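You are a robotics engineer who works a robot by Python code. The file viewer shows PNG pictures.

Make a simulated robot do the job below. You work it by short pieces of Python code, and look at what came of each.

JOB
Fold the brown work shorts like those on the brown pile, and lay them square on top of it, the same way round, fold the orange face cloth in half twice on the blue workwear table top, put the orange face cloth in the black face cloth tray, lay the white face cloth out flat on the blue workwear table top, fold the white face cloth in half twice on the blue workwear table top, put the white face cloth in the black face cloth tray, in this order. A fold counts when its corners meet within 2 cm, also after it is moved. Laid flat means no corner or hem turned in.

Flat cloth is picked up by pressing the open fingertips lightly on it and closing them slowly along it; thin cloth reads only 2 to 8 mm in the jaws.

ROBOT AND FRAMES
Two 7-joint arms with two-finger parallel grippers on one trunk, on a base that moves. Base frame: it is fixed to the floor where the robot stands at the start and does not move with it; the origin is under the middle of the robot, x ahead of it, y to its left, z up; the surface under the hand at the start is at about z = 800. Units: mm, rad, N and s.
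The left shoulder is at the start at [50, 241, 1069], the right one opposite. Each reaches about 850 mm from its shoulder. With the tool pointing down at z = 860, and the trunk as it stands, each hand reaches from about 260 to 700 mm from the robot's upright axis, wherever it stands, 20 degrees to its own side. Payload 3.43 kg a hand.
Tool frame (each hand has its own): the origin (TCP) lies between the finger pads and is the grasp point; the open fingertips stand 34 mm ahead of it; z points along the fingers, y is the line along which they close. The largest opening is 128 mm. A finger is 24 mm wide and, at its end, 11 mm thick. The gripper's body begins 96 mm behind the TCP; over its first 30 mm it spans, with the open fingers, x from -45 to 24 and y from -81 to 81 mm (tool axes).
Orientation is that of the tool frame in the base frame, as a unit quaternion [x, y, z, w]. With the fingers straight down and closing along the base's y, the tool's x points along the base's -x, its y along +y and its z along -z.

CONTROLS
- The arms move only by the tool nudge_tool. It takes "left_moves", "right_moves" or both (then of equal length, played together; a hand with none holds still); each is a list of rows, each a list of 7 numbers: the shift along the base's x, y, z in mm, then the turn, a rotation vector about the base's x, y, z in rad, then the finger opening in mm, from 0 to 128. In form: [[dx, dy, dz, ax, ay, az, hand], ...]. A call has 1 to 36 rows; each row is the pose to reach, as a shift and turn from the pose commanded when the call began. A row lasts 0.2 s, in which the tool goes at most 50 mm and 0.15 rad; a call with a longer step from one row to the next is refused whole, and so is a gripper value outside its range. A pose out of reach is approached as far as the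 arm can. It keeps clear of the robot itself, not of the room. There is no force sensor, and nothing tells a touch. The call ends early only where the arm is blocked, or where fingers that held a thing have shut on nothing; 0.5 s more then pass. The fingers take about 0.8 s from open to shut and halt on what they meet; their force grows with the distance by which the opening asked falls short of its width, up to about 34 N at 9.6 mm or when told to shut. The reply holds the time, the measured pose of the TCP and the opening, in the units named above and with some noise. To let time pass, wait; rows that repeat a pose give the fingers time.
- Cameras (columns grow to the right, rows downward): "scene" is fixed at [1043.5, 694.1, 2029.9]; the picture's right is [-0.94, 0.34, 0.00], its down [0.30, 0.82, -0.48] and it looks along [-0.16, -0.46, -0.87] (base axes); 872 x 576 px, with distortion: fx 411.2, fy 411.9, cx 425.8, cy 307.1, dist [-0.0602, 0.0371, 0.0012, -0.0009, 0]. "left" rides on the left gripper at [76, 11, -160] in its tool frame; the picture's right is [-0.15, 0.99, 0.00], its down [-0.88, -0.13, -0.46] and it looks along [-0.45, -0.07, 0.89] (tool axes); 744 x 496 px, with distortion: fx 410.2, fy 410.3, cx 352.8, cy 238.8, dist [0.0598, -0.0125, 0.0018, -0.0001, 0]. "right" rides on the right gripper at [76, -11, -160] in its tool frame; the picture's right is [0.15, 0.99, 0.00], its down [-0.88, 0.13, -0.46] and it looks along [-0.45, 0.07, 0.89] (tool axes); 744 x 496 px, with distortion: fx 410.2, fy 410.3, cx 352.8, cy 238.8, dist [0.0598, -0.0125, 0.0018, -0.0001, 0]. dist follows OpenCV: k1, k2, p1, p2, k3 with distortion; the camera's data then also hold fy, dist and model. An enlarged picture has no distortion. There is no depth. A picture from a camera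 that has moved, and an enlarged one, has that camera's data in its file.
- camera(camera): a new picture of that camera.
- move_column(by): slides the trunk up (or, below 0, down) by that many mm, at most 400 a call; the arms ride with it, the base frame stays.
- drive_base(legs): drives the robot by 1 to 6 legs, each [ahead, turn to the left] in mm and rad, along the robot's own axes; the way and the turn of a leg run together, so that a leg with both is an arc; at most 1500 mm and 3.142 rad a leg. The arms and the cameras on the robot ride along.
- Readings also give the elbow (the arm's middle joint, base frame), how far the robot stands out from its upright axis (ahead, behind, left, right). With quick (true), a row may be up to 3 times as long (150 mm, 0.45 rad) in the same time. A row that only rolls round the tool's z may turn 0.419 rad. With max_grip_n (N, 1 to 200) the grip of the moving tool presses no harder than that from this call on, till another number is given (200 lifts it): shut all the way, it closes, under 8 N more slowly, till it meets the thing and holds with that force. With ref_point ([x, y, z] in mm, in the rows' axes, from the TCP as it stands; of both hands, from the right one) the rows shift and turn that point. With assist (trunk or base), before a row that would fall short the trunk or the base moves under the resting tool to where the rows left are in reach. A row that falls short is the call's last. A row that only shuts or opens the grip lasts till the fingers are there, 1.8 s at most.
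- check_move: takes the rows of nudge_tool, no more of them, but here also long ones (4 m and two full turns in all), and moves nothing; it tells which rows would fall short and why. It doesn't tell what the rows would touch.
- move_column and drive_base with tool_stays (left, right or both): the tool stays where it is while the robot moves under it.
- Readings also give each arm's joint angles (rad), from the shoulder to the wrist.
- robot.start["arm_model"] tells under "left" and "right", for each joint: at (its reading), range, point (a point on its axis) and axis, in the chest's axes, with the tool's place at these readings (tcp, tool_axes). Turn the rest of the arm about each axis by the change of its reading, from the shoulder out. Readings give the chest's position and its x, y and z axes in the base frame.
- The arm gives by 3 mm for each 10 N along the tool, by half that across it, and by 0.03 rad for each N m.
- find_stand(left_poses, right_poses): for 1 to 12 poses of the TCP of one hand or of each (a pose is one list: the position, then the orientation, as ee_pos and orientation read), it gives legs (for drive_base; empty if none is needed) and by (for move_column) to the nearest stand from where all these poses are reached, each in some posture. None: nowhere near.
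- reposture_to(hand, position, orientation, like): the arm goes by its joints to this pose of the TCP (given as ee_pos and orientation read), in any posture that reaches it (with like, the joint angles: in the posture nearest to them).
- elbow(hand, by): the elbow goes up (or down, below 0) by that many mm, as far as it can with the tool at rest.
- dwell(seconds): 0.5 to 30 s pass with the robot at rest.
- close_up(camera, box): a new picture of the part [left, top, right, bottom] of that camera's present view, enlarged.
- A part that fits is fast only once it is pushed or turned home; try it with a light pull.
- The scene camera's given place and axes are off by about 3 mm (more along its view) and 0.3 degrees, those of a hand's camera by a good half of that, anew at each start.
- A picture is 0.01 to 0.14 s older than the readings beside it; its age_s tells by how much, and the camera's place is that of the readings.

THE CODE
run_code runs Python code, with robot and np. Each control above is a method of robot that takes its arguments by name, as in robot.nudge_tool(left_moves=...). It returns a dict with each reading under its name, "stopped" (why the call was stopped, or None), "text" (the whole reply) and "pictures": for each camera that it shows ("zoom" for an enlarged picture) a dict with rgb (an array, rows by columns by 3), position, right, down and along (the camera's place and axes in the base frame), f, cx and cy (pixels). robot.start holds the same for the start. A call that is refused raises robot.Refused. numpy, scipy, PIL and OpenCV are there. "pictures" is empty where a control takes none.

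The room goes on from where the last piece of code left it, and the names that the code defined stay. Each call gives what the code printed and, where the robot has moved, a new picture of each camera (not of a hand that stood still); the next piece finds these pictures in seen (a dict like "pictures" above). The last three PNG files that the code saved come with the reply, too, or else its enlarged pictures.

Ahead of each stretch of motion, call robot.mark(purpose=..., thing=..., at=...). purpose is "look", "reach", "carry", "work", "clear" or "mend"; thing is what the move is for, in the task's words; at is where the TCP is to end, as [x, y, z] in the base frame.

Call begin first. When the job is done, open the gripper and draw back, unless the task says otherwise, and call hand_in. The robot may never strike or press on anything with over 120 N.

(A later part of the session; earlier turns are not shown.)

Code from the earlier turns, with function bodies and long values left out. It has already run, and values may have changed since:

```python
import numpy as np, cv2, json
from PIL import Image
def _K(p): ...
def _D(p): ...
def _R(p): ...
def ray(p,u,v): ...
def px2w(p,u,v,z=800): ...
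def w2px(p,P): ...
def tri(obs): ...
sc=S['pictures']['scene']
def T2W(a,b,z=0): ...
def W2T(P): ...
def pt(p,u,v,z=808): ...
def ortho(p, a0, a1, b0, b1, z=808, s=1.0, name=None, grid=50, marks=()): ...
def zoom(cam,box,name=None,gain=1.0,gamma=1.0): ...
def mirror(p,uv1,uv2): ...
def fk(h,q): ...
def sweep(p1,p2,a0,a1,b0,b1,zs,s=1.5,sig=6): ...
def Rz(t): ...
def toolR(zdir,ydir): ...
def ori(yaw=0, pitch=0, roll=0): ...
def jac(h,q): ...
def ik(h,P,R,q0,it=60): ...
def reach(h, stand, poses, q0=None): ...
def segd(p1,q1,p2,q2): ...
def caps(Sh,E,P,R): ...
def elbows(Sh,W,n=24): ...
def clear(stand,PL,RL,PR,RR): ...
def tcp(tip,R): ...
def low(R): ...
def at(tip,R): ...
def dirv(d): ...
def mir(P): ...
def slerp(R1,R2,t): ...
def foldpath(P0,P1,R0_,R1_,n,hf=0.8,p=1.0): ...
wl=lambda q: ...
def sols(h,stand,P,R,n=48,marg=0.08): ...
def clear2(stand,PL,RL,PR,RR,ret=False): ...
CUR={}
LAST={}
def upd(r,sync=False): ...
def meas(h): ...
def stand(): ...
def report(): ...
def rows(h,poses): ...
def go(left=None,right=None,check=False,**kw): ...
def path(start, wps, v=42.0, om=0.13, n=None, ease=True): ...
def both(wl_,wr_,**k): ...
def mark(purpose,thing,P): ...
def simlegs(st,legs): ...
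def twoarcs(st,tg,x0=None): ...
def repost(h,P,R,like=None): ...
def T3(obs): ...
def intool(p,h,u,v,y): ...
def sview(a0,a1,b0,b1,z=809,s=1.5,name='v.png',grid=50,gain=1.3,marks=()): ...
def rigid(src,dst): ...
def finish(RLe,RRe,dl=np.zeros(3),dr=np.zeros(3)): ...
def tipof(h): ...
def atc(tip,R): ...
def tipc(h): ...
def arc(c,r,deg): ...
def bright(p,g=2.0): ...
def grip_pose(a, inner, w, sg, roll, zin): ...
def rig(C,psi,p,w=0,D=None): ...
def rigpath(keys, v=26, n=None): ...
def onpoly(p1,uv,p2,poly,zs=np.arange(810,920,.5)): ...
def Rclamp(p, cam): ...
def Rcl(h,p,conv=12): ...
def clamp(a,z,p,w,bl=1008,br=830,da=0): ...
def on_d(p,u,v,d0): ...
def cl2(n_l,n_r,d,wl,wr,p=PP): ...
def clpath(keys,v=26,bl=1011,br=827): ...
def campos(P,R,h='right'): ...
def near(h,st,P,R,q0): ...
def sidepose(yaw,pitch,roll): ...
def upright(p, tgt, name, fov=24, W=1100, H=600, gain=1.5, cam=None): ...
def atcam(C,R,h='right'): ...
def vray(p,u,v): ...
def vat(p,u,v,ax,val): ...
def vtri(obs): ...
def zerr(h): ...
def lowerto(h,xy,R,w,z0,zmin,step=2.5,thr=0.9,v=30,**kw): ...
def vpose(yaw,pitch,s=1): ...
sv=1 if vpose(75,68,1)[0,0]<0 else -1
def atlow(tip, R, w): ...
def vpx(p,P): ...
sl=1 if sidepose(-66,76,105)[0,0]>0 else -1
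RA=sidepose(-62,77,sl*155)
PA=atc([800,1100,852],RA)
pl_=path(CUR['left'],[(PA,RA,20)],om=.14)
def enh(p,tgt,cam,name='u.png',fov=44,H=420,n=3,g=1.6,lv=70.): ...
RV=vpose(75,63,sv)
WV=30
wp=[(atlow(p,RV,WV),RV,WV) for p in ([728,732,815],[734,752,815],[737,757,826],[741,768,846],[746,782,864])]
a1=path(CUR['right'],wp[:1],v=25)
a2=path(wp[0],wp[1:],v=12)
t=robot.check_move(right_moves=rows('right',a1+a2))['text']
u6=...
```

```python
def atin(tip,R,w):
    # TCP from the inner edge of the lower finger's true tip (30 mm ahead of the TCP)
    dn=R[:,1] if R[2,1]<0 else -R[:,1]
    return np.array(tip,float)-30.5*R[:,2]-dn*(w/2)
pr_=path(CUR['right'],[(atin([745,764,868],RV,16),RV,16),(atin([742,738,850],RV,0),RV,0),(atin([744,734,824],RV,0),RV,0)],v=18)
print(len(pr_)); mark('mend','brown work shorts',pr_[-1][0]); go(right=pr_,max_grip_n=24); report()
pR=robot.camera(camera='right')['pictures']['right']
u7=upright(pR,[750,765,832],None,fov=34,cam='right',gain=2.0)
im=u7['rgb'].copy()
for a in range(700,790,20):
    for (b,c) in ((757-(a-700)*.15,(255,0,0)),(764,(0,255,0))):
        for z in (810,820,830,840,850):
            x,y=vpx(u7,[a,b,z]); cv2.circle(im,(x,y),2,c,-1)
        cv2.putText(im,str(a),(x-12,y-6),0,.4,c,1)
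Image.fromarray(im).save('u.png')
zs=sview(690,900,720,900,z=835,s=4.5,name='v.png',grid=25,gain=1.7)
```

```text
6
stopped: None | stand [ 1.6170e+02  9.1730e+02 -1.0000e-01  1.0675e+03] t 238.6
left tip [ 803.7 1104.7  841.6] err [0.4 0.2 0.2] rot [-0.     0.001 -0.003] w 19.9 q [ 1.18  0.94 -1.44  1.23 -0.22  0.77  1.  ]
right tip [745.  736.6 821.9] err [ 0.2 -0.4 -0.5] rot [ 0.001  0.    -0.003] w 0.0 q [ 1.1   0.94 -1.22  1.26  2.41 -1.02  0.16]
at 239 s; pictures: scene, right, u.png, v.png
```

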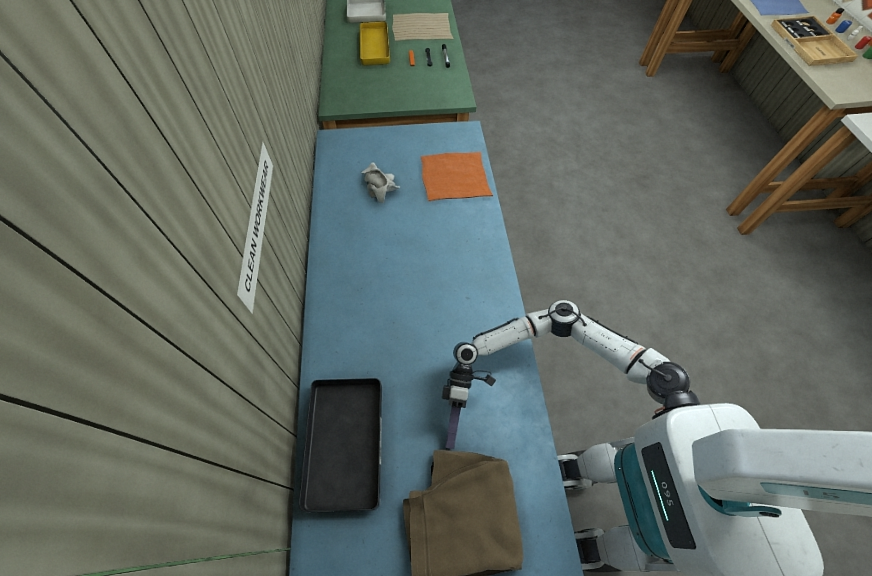

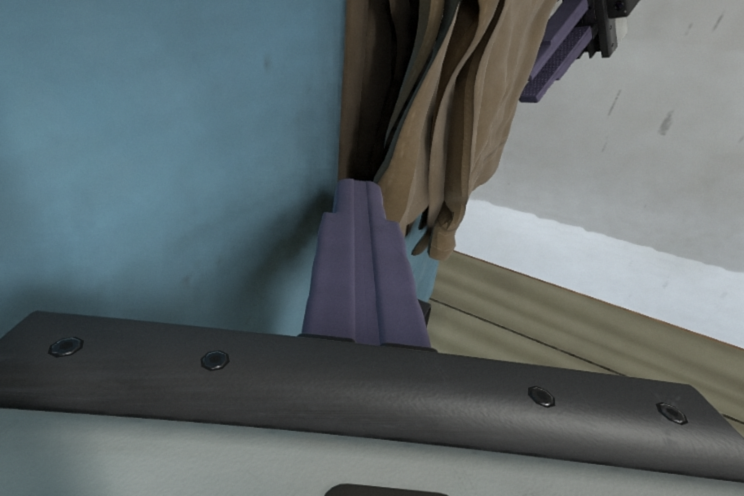

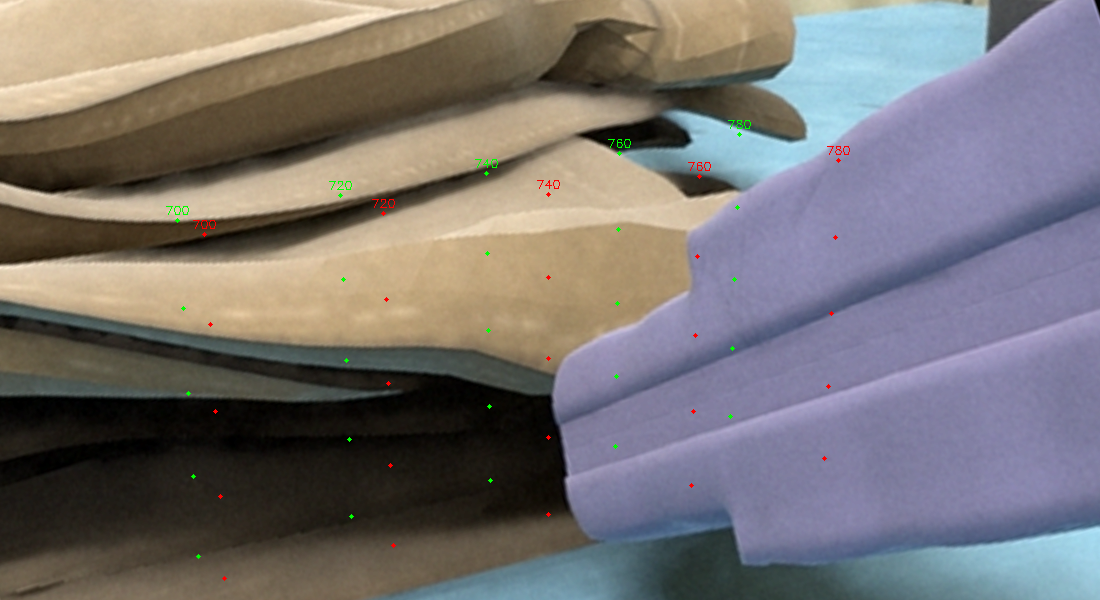

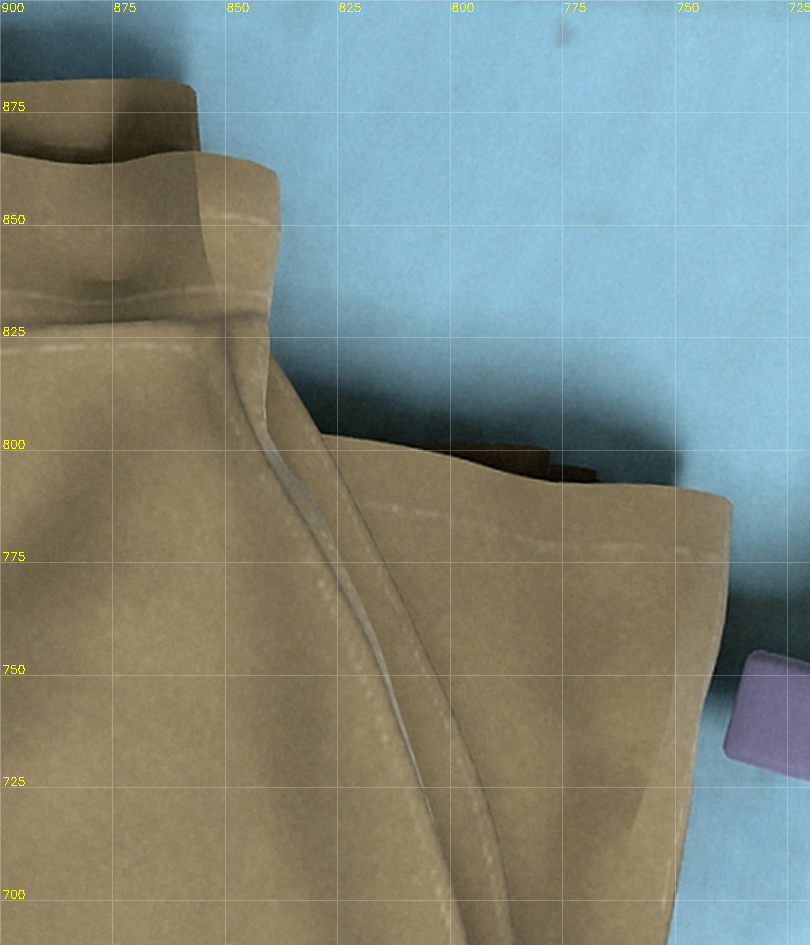

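```python
wp=[([728,735,820],0),([720,740,818.5],0),([723,751,818.5],0),([723,752,818.5],9),([723,752,818.5],18),([724,753,818.5],26),([730,757,818.5],26),([739,763,818.5],26),([747,770,818.5],26),([752,777,818.5],26)]
pr_=[(atin(p,RV,w),RV,w) for p,w in wp]
print(min((pr_[1][0]+RV@[x,y,zz])[2] for x in (-45,24) for y in (-81,81) for zz in (-96,-126)))
mark('mend','brown work shorts',pr_[-1][0]); go(right=pr_); report()
pR=robot.camera(camera='right')['pictures']['right']
u7=upright(pR,[750,770,830],'u.png',fov=34,cam='right',gain=2.4)
zs=sview(690,900,720,900,z=835,s=4.5,name='v.png',grid=25,gain=1.7)
```

```text
803.7582697577949
stopped: None | stand [ 1.6170e+02  9.1730e+02 -1.0000e-01  1.0681e+03] t 241.0
left tip [ 803.7 1104.7  841.7] err [0.4 0.2 0.3] rot [-0.     0.001 -0.003] w 19.9 q [ 1.17  0.94 -1.44  1.23 -0.22  0.77  0.99]
right tip [753.8 785.1 828.8] err [-0.5 -0.6  0.3] rot [ 0.    -0.     0.002] w 26.5 q [ 1.15  0.86 -1.26  1.3   2.37 -0.94  0.24]
at 241 s; pictures: scene, right, u.png, v.png
```

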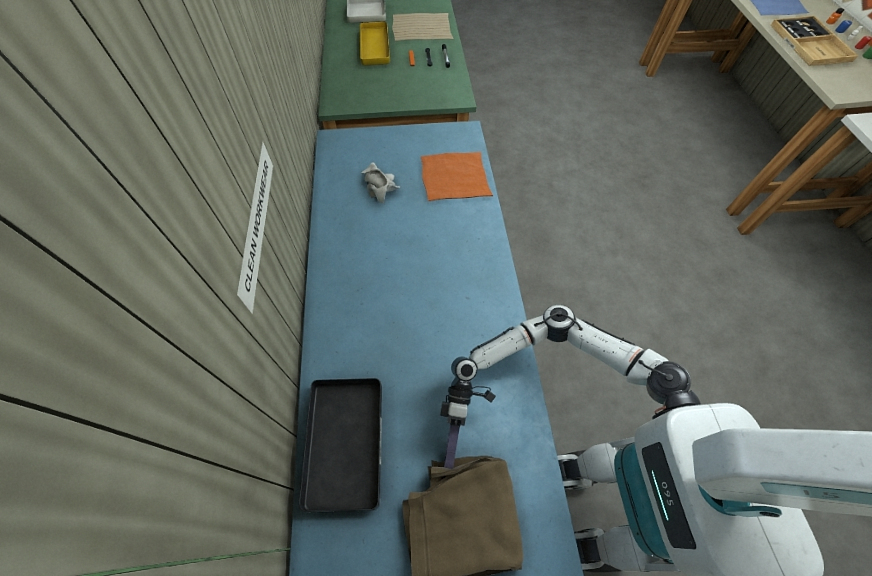

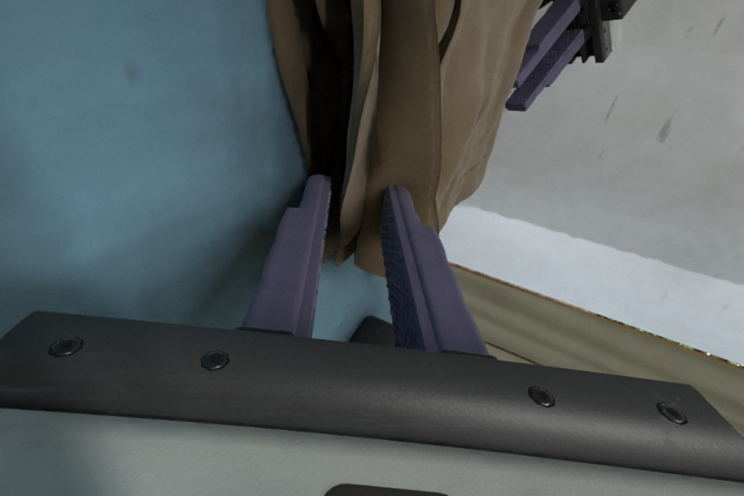

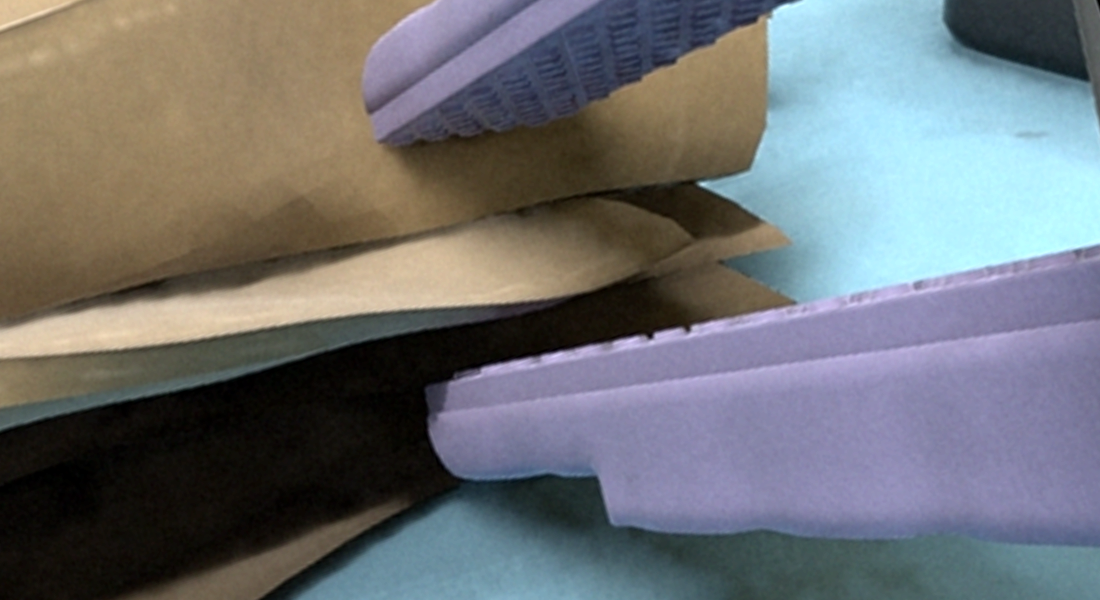

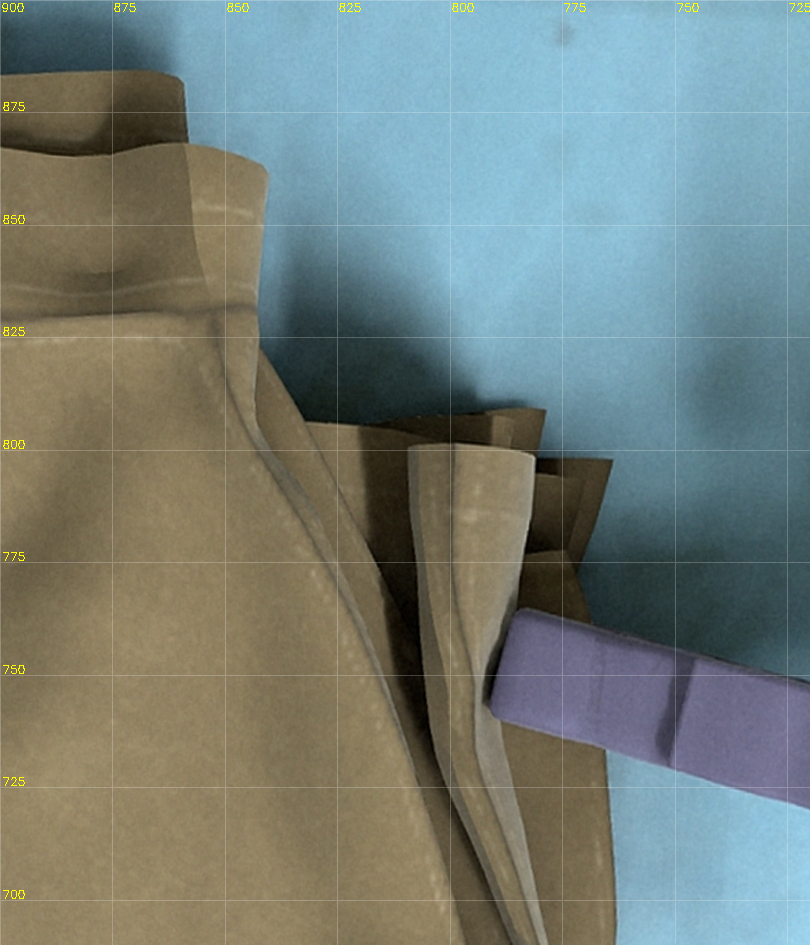

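```python
P0=CUR['right'][0]+[0,2,0]
r=go(right=[(P0,RV,12),(P0,RV,0),(P0,RV,0)],max_grip_n=18); print(LAST['right_width'])
if LAST['right_width']>1:
    pr_=path(CUR['right'],[(P0+[6,-22,0],RV,0)],v=8); go(right=pr_)
report()
pR=robot.camera(camera='right')['pictures']['right']
u7=upright(pR,[755,760,830],'u.png',fov=40,cam='right',gain=2.4)
zs=sview(690,900,720,900,z=835,s=4.5,name='v.png',grid=25,gain=1.7)
```

```text
3.6
stopped: None | stand [ 1.6170e+02  9.1740e+02 -1.0000e-01  1.0681e+03] t 244.5
left tip [ 803.7 1104.9  841.5] err [0.3 0.4 0.1] rot [-0.     0.001 -0.003] w 19.9 q [ 1.17  0.94 -1.44  1.23 -0.22  0.77  0.99]
right tip [760.5 766.6 828.9] err [0.1 0.9 0.4] rot [-0.003  0.002 -0.002] w 3.4 q [ 1.14  0.86 -1.24  1.24  2.38 -1.    0.22]
at 245 s; pictures: scene, right, u.png, v.png
```

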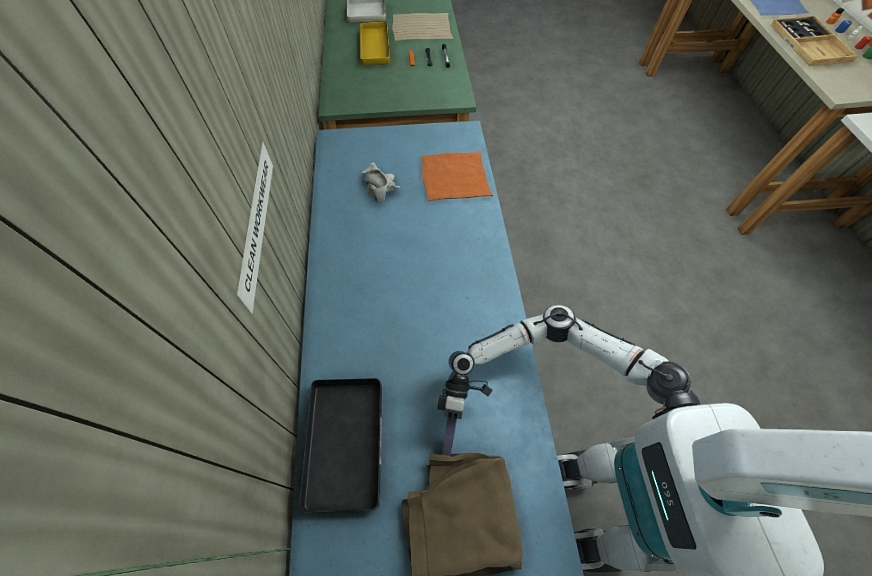

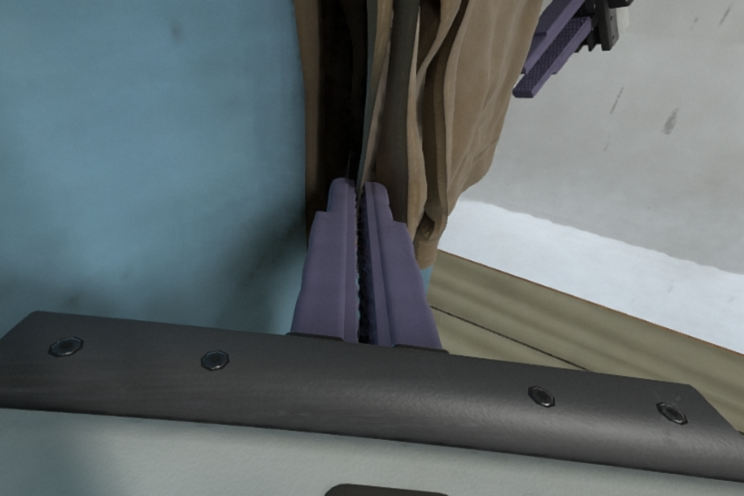

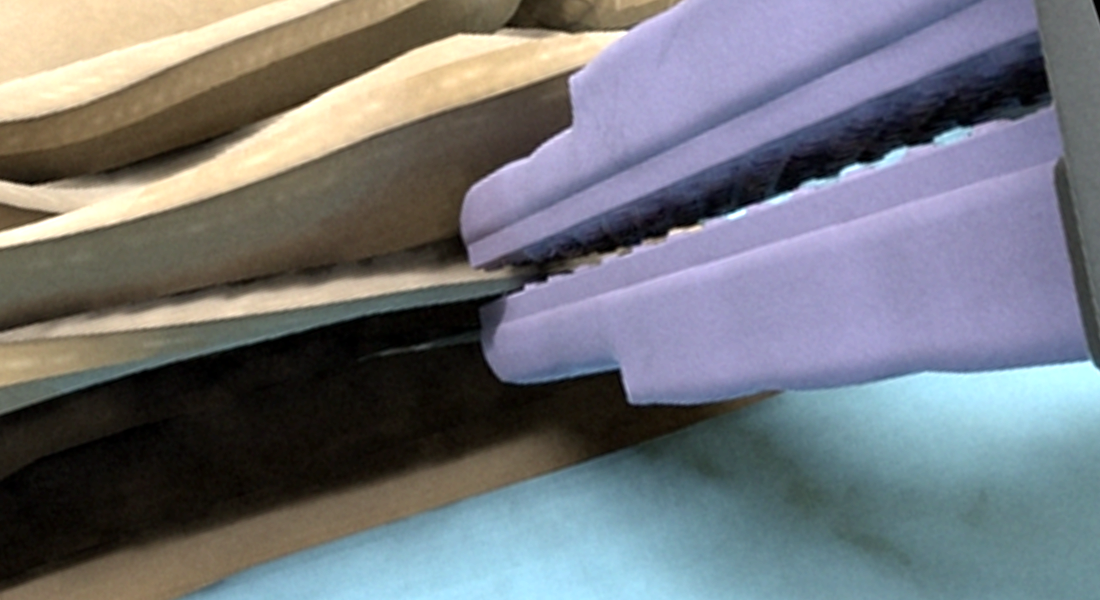

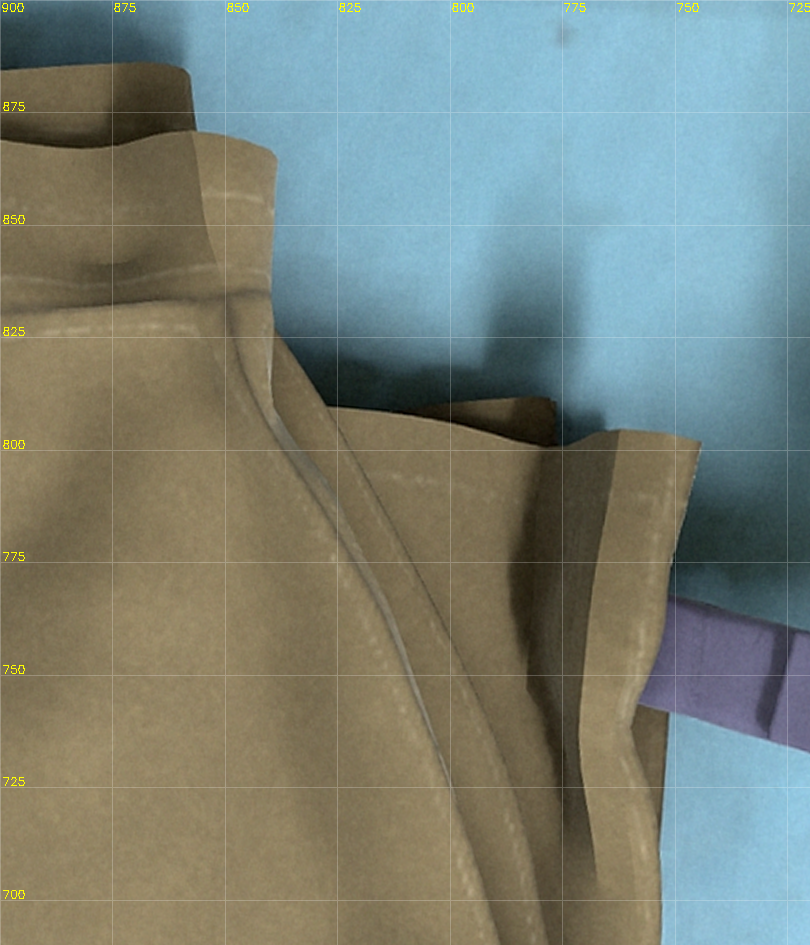

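```python
ortho(sc,430,1130,-250,520,z=806,s=1.3,name='v0.png',grid=50)
ortho(sc,560,920,720,1080,z=822,s=2.6,name='v1.png',grid=50)
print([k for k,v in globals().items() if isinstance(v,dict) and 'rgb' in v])
```

```text
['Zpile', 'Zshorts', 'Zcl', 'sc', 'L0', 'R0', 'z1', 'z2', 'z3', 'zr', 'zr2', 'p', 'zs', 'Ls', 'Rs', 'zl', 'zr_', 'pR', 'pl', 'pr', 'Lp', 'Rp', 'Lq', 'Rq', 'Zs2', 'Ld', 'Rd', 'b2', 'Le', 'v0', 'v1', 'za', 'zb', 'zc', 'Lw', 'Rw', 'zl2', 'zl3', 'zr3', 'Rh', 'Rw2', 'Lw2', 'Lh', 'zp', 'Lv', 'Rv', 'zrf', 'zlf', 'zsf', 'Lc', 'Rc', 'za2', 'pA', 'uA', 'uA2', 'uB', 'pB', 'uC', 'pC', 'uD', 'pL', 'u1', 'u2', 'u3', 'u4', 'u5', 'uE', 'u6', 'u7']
at 245 s; pictures: v0.png, v1.png
```

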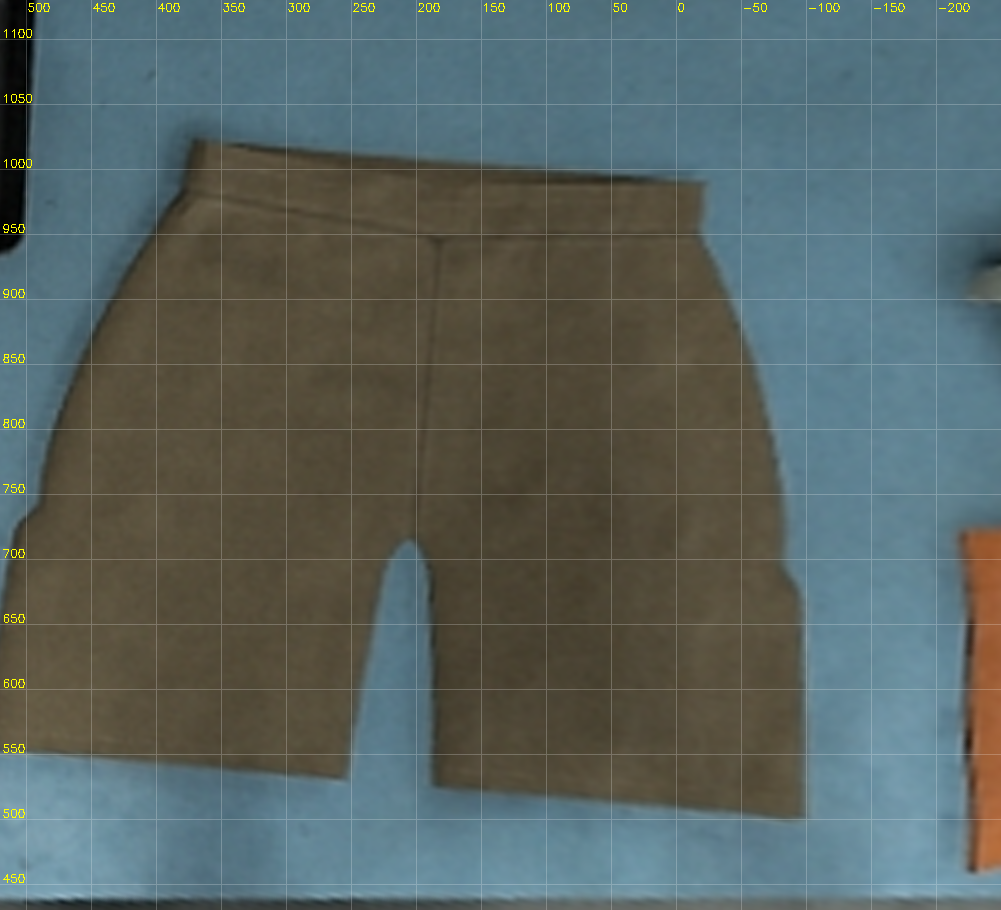

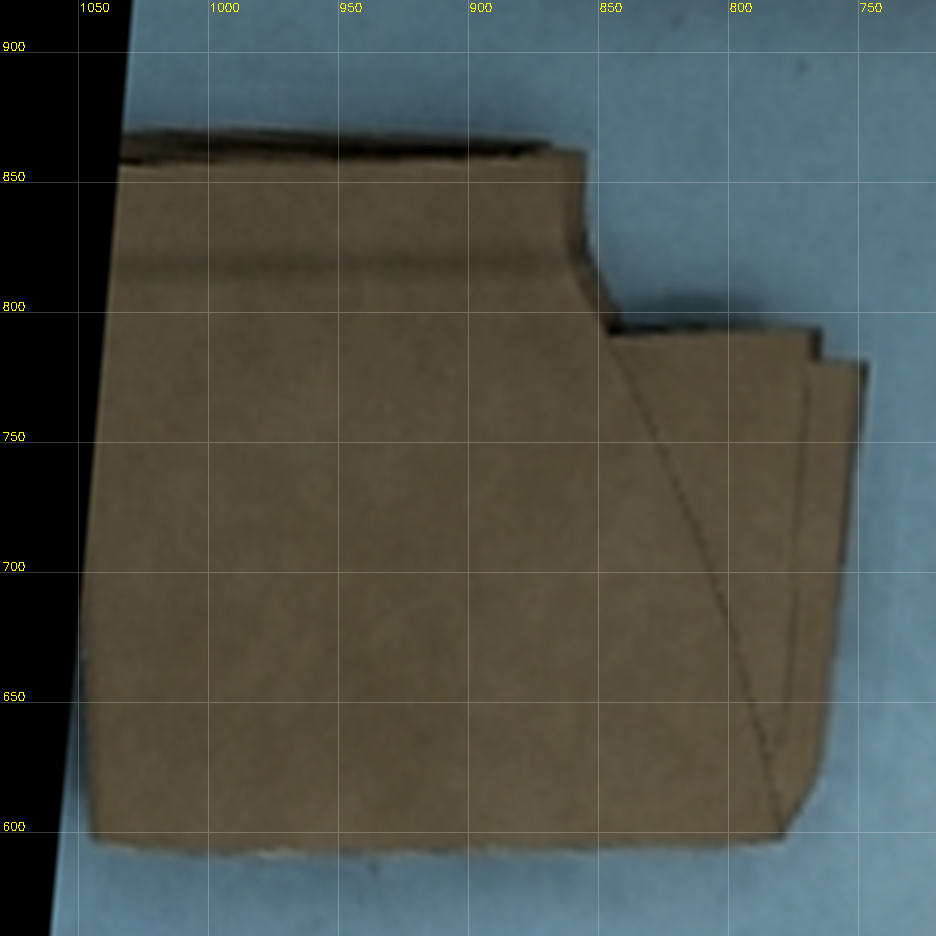

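```python
RP=ori(-80,42)
pl_=path(CUR['left'],[(at([750,1075,890],slerp(RA,RP,.55)),slerp(RA,RP,.55),40),(at([705,1016,880],RP),RP,46),(at([705,1010,852],RP),RP,46)],v=30)
print(len(pl_)); t=robot.check_move(left_moves=rows('left',pl_))['text']; print(t)
if 'every row' in t:
    mark('mend','brown work shorts',at([705,1010,840],RP)); go(left=pl_)
    z=852; print(z,round(zerr('left'),2))
    while z>834 and zerr('left')<1.2:
        z-=4; go(left=[(at([705,1010,z],RP),RP,46)]); print(z,round(zerr('left'),2))
    report()
    zs=sview(560,910,720,1060,z=840,s=2.6,name='v.png',grid=25,gain=1.6)
```

```text
8
every row is in reach
852 0.3
848 0.0
844 0.0
840 0.4
836 0.8
832 1.2
stopped: None | stand [ 1.6170e+02  9.1730e+02 -1.0000e-01  1.0681e+03] t 250.4
left tip [ 704.6 1010.2  833.2] err [-0.4  0.2  1.2] rot [-0.005 -0.006  0.003] w 46.2 q [ 1.79  0.76 -1.99  1.55 -0.78  0.8   2.15]
right tip [760.3 766.5 828.9] err [-0.1  0.8  0.4] rot [-0.003  0.003 -0.004] w 3.4 q [ 1.14  0.86 -1.24  1.24  2.37 -0.99  0.22]
at 251 s; pictures: scene, left, v.png
```

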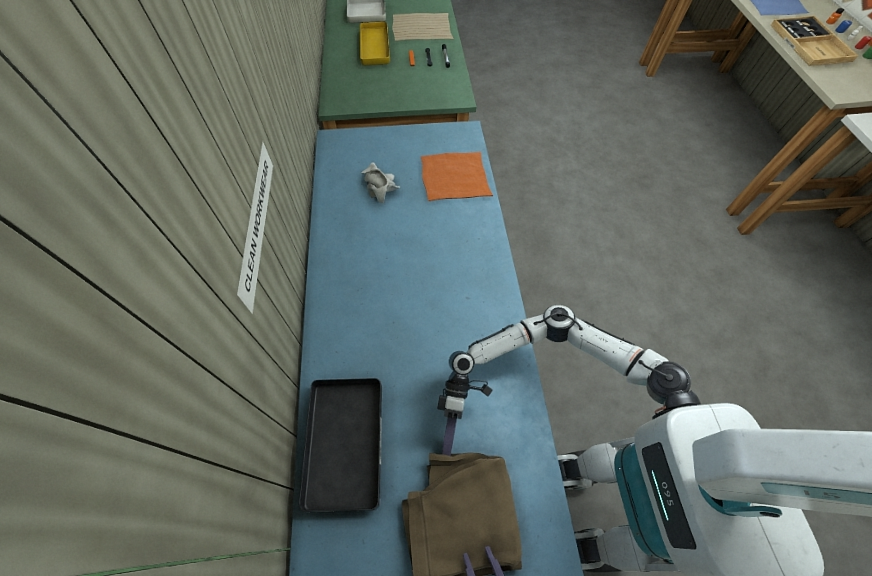

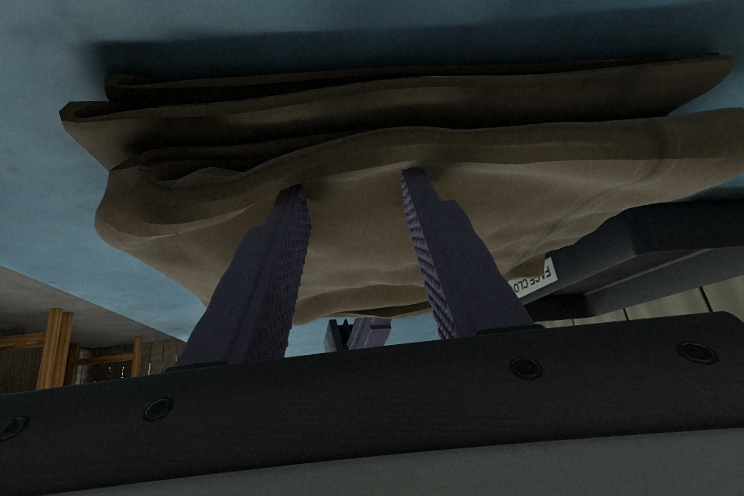

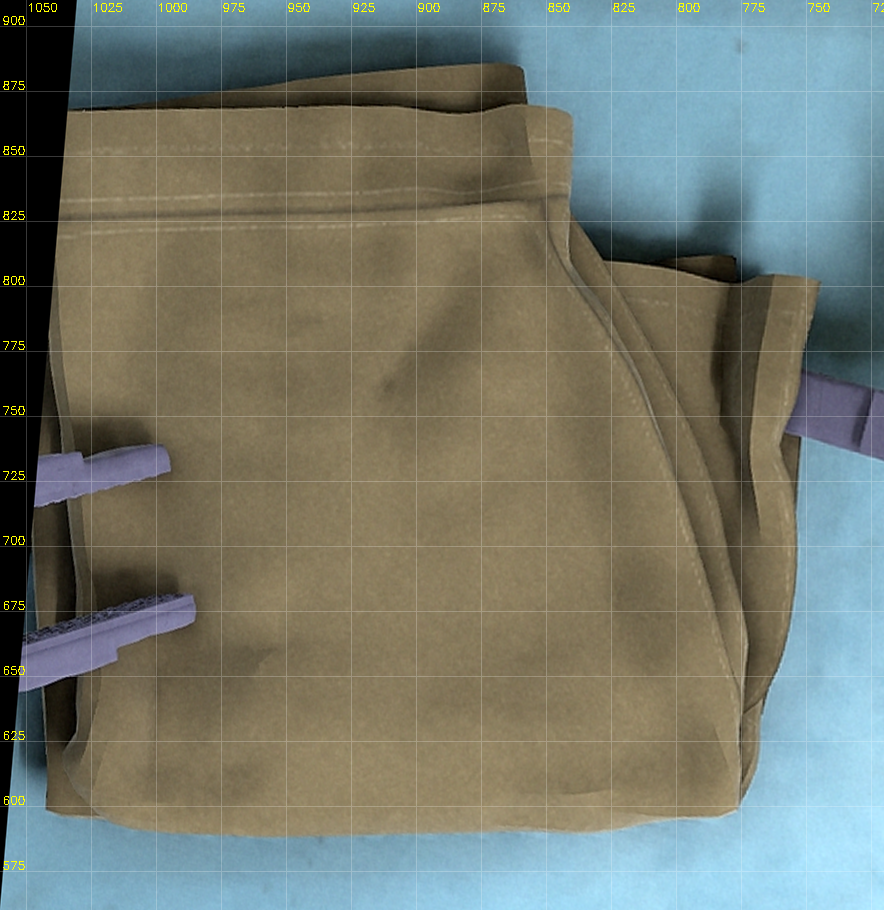

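```python
PL0=CUR['left'][0].copy(); PR0=CUR['right'][0].copy()
pl_,pr_=both([(PL0+[0,14,-1],RP,46)],[(PR0+[1,-6,0],RV,0)],v=4)
print(len(pl_)); mark('mend','brown work shorts',pl_[-1][0]); go(left=pl_,right=pr_); report()
zs=sview(560,910,720,1060,z=840,s=2.6,name='v.png',grid=25,gain=1.6)
pR=robot.camera(camera='right')['pictures']['right']
u7=upright(pR,[755,760,830],'u.png',fov=40,cam='right',gain=2.4)
```

```text
5
stopped: None | stand [ 1.6170e+02  9.1730e+02 -1.0000e-01  1.0681e+03] t 252.3
left tip [ 704.9 1024.   831.2] err [-0.1  0.   0.2] rot [-0.005 -0.003  0.003] w 46.2 q [ 1.79  0.79 -1.98  1.54 -0.78  0.82  2.13]
right tip [760.6 761.8 828.9] err [-0.7  2.   0.4] rot [0.    0.003 0.004] w 3.4 q [ 1.14  0.86 -1.23  1.22  2.38 -1.02  0.2 ]
at 252 s; pictures: scene, right, left, v.png, u.png
```

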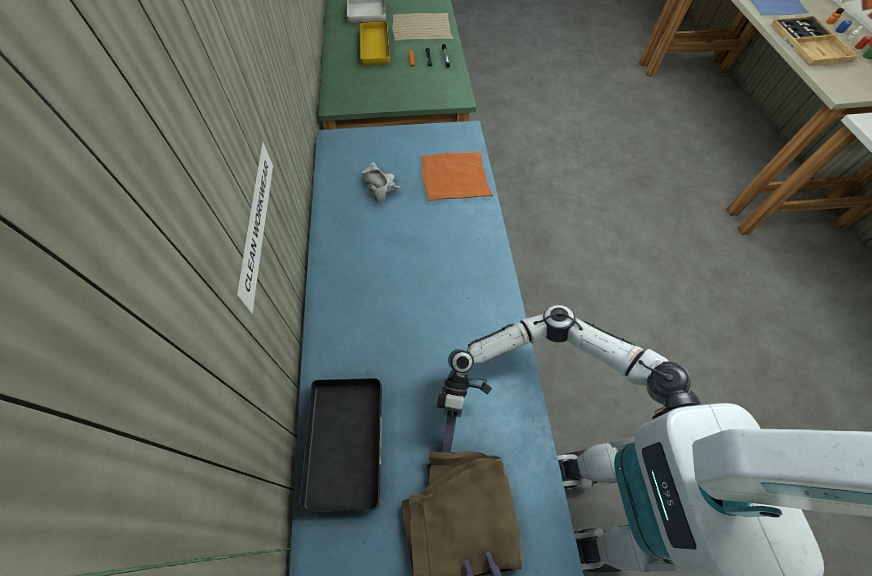

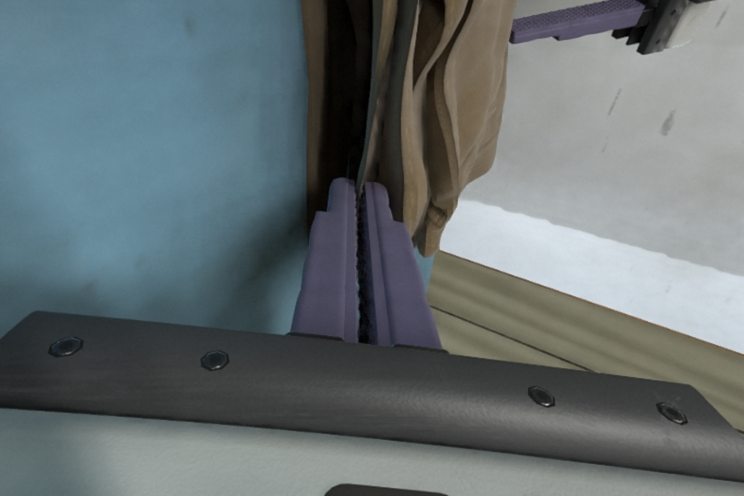

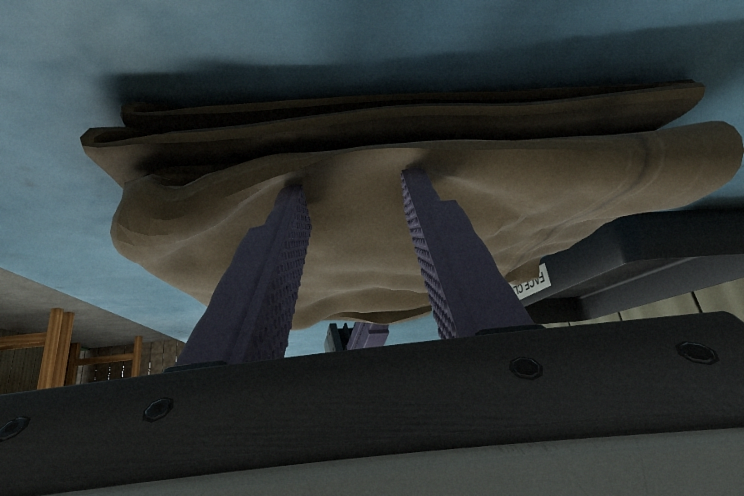

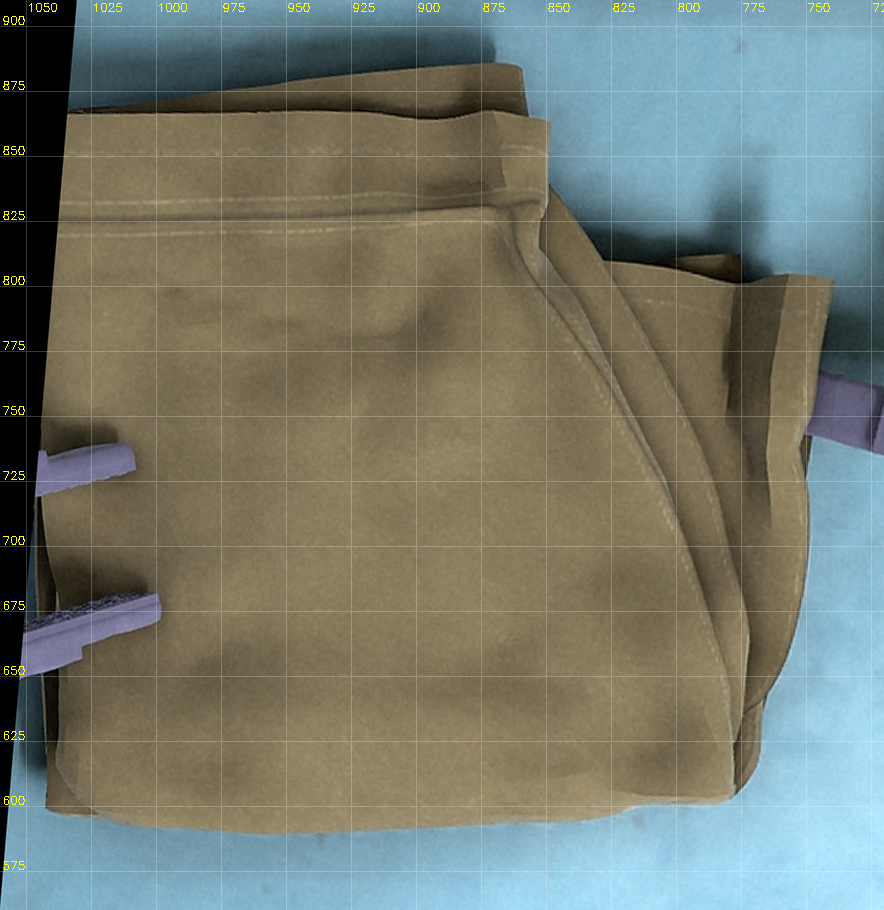

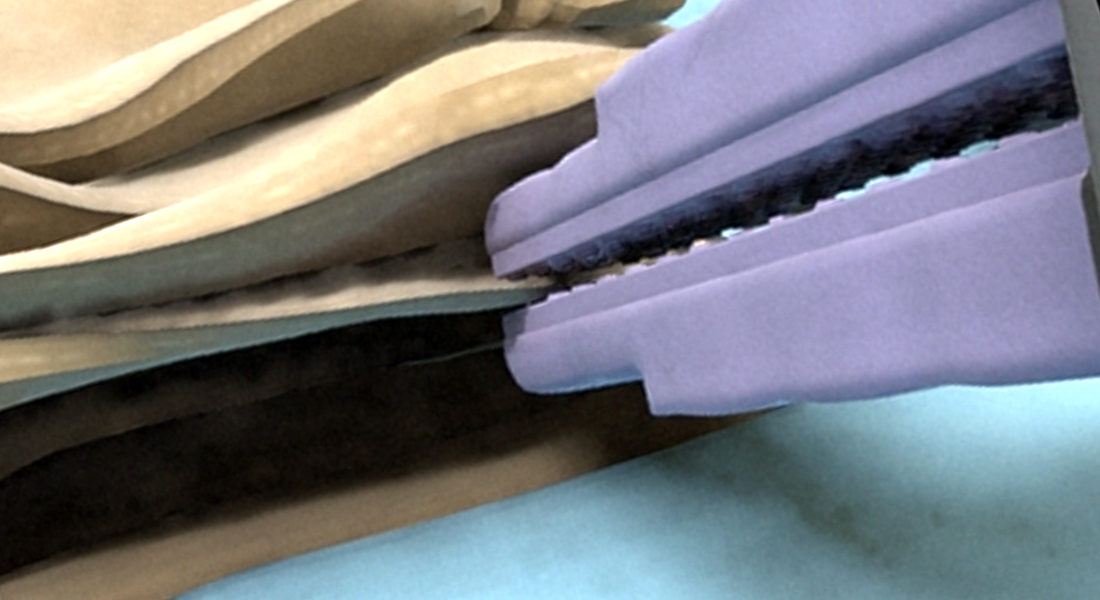

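```python
PL1=CUR['left'][0].copy(); PR1=CUR['right'][0].copy()
pl_,pr_=both([(PL1+[0,-8,1],RP,46)],[(PR1+[2,-9,0],RV,0)],v=3)
print(len(pl_)); go(left=pl_,right=pr_); report()
zs=sview(560,910,720,1060,z=840,s=2.6,name='v.png',grid=25,gain=1.6)
pL=robot.camera(camera='left')['pictures']['left']
uF=upright(pL,[690,1035,828],'u.png',fov=70,W=1300,H=560,cam='left',gain=3.0)
```

```text
4
stopped: None | stand [ 1.6170e+02  9.1730e+02 -1.0000e-01  1.0681e+03] t 253.3
left tip [ 704.8 1016.4  832.3] err [-0.2  0.4  0.3] rot [-0.002 -0.003  0.003] w 46.2 q [ 1.79  0.78 -1.98  1.55 -0.78  0.81  2.14]
right tip [762.7 752.5 829.3] err [-0.7  1.8  0.8] rot [-0.003  0.003  0.004] w 3.4 q [ 1.14  0.86 -1.23  1.19  2.39 -1.04  0.18]
at 254 s; pictures: scene, right, left, v.png, u.png
```

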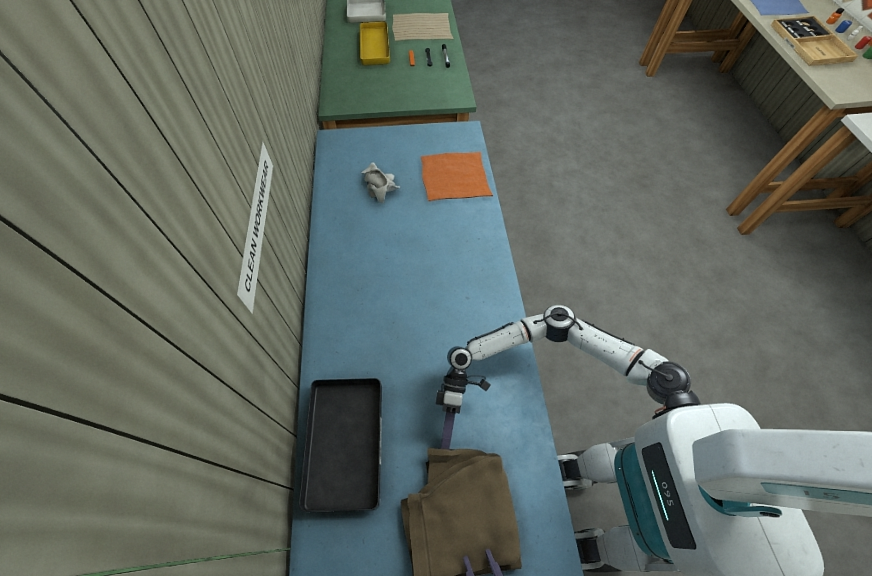

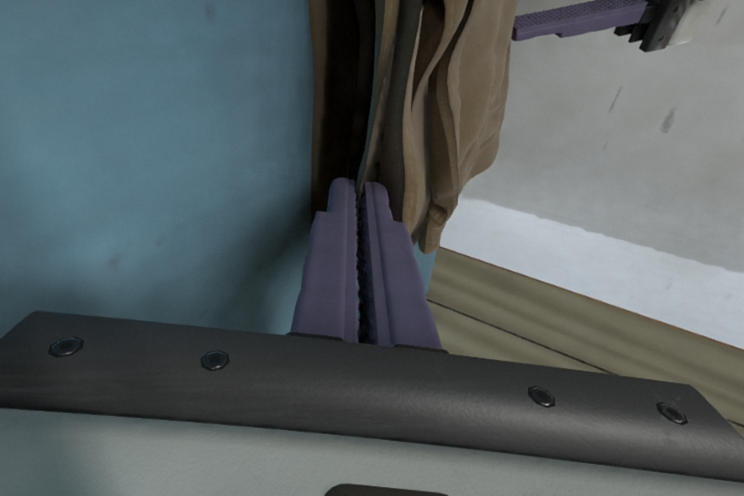

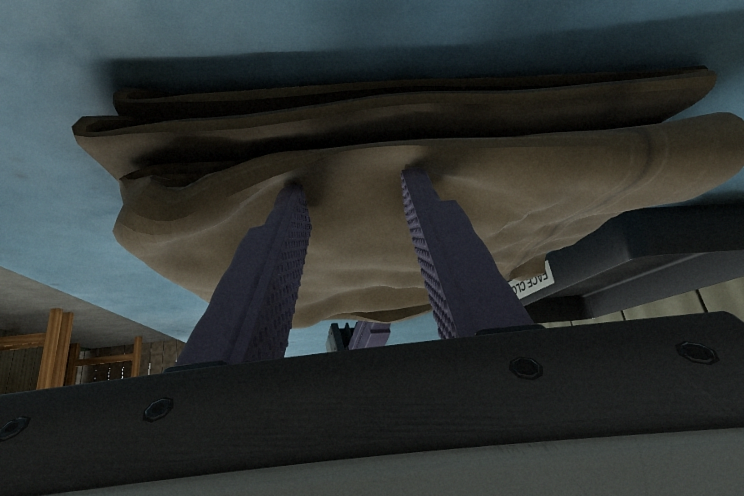

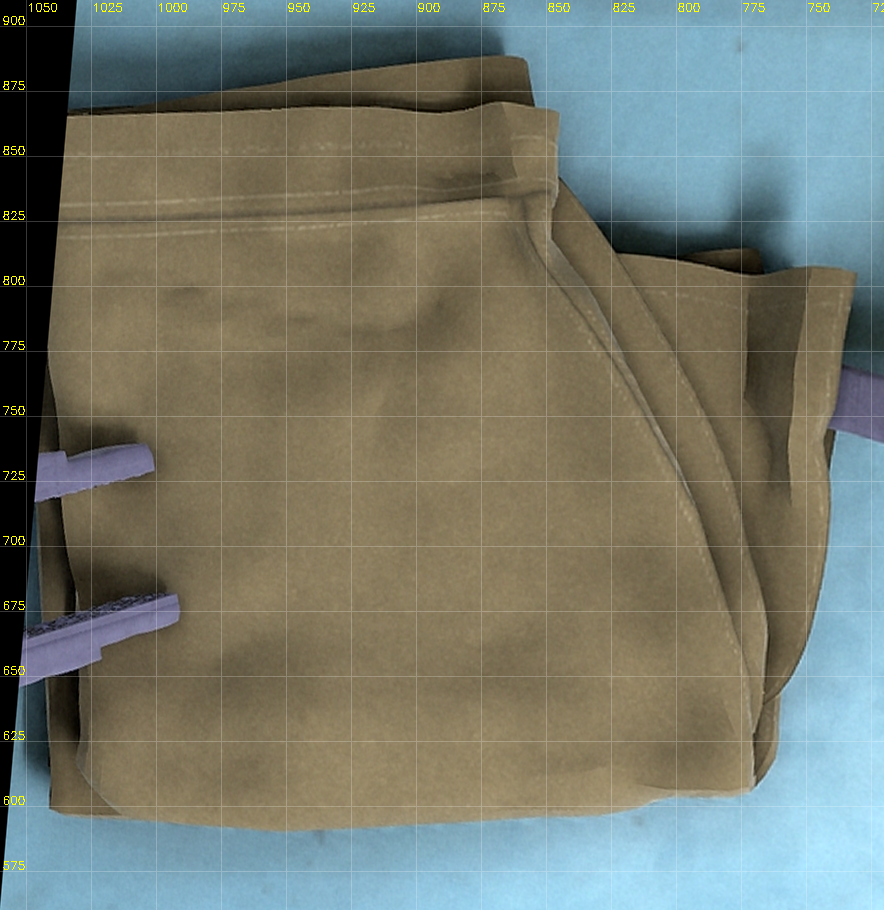

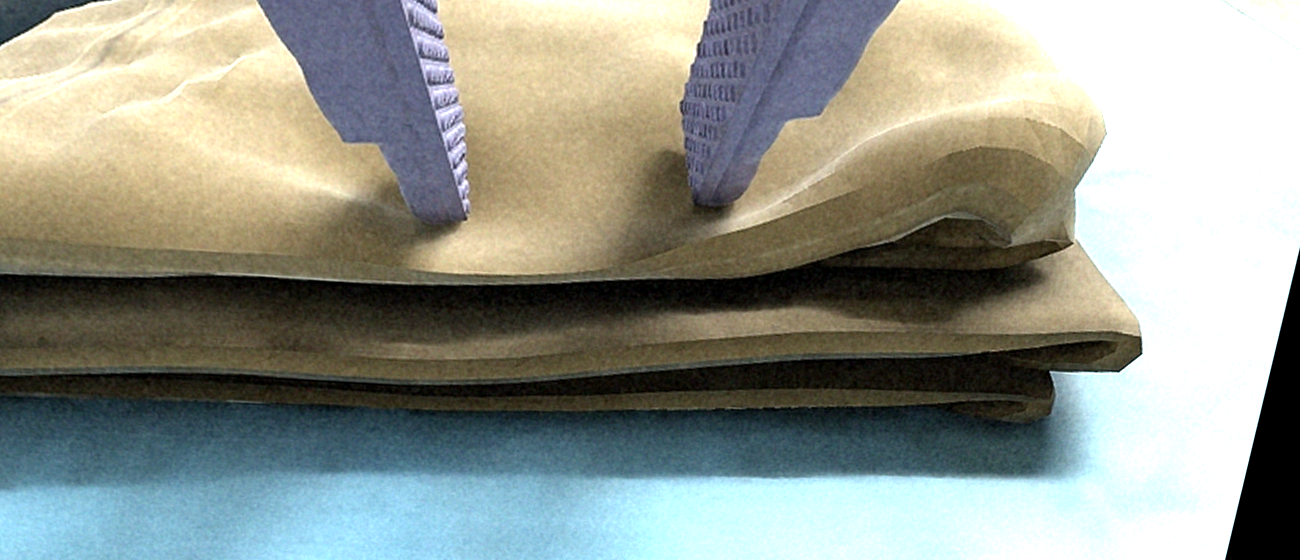

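```python
PL2=CUR['left'][0].copy(); PR2=CUR['right'][0].copy()
pl_,pr_=both([(PL2+[0,-18,1.5],RP,46)],[(PR2+[0,2,0],RV,0)],v=4.5)
print(len(pl_)); go(left=pl_,right=pr_); report()
zs=sview(560,910,700,1060,z=840,s=2.6,name='v.png',grid=25,gain=1.6)
pL=robot.camera(camera='left')['pictures']['left']
uF=upright(pL,[690,1025,828],'u.png',fov=70,W=1300,H=560,cam='left',gain=2.4)
```

```text
5
stopped: None | stand [ 1.6170e+02  9.1730e+02 -1.0000e-01  1.0681e+03] t 255.1
left tip [704.6 998.3 833.7] err [-0.4  0.3  0.2] rot [-0.    -0.004  0.002] w 46.2 q [ 1.8   0.74 -1.99  1.55 -0.79  0.78  2.18]
right tip [762.9 752.8 828.6] err [-0.4  0.1  0.1] rot [-0.002  0.005  0.   ] w 3.4 q [ 1.14  0.86 -1.23  1.19  2.38 -1.04  0.19]
at 255 s; pictures: scene, left, v.png, u.png
```

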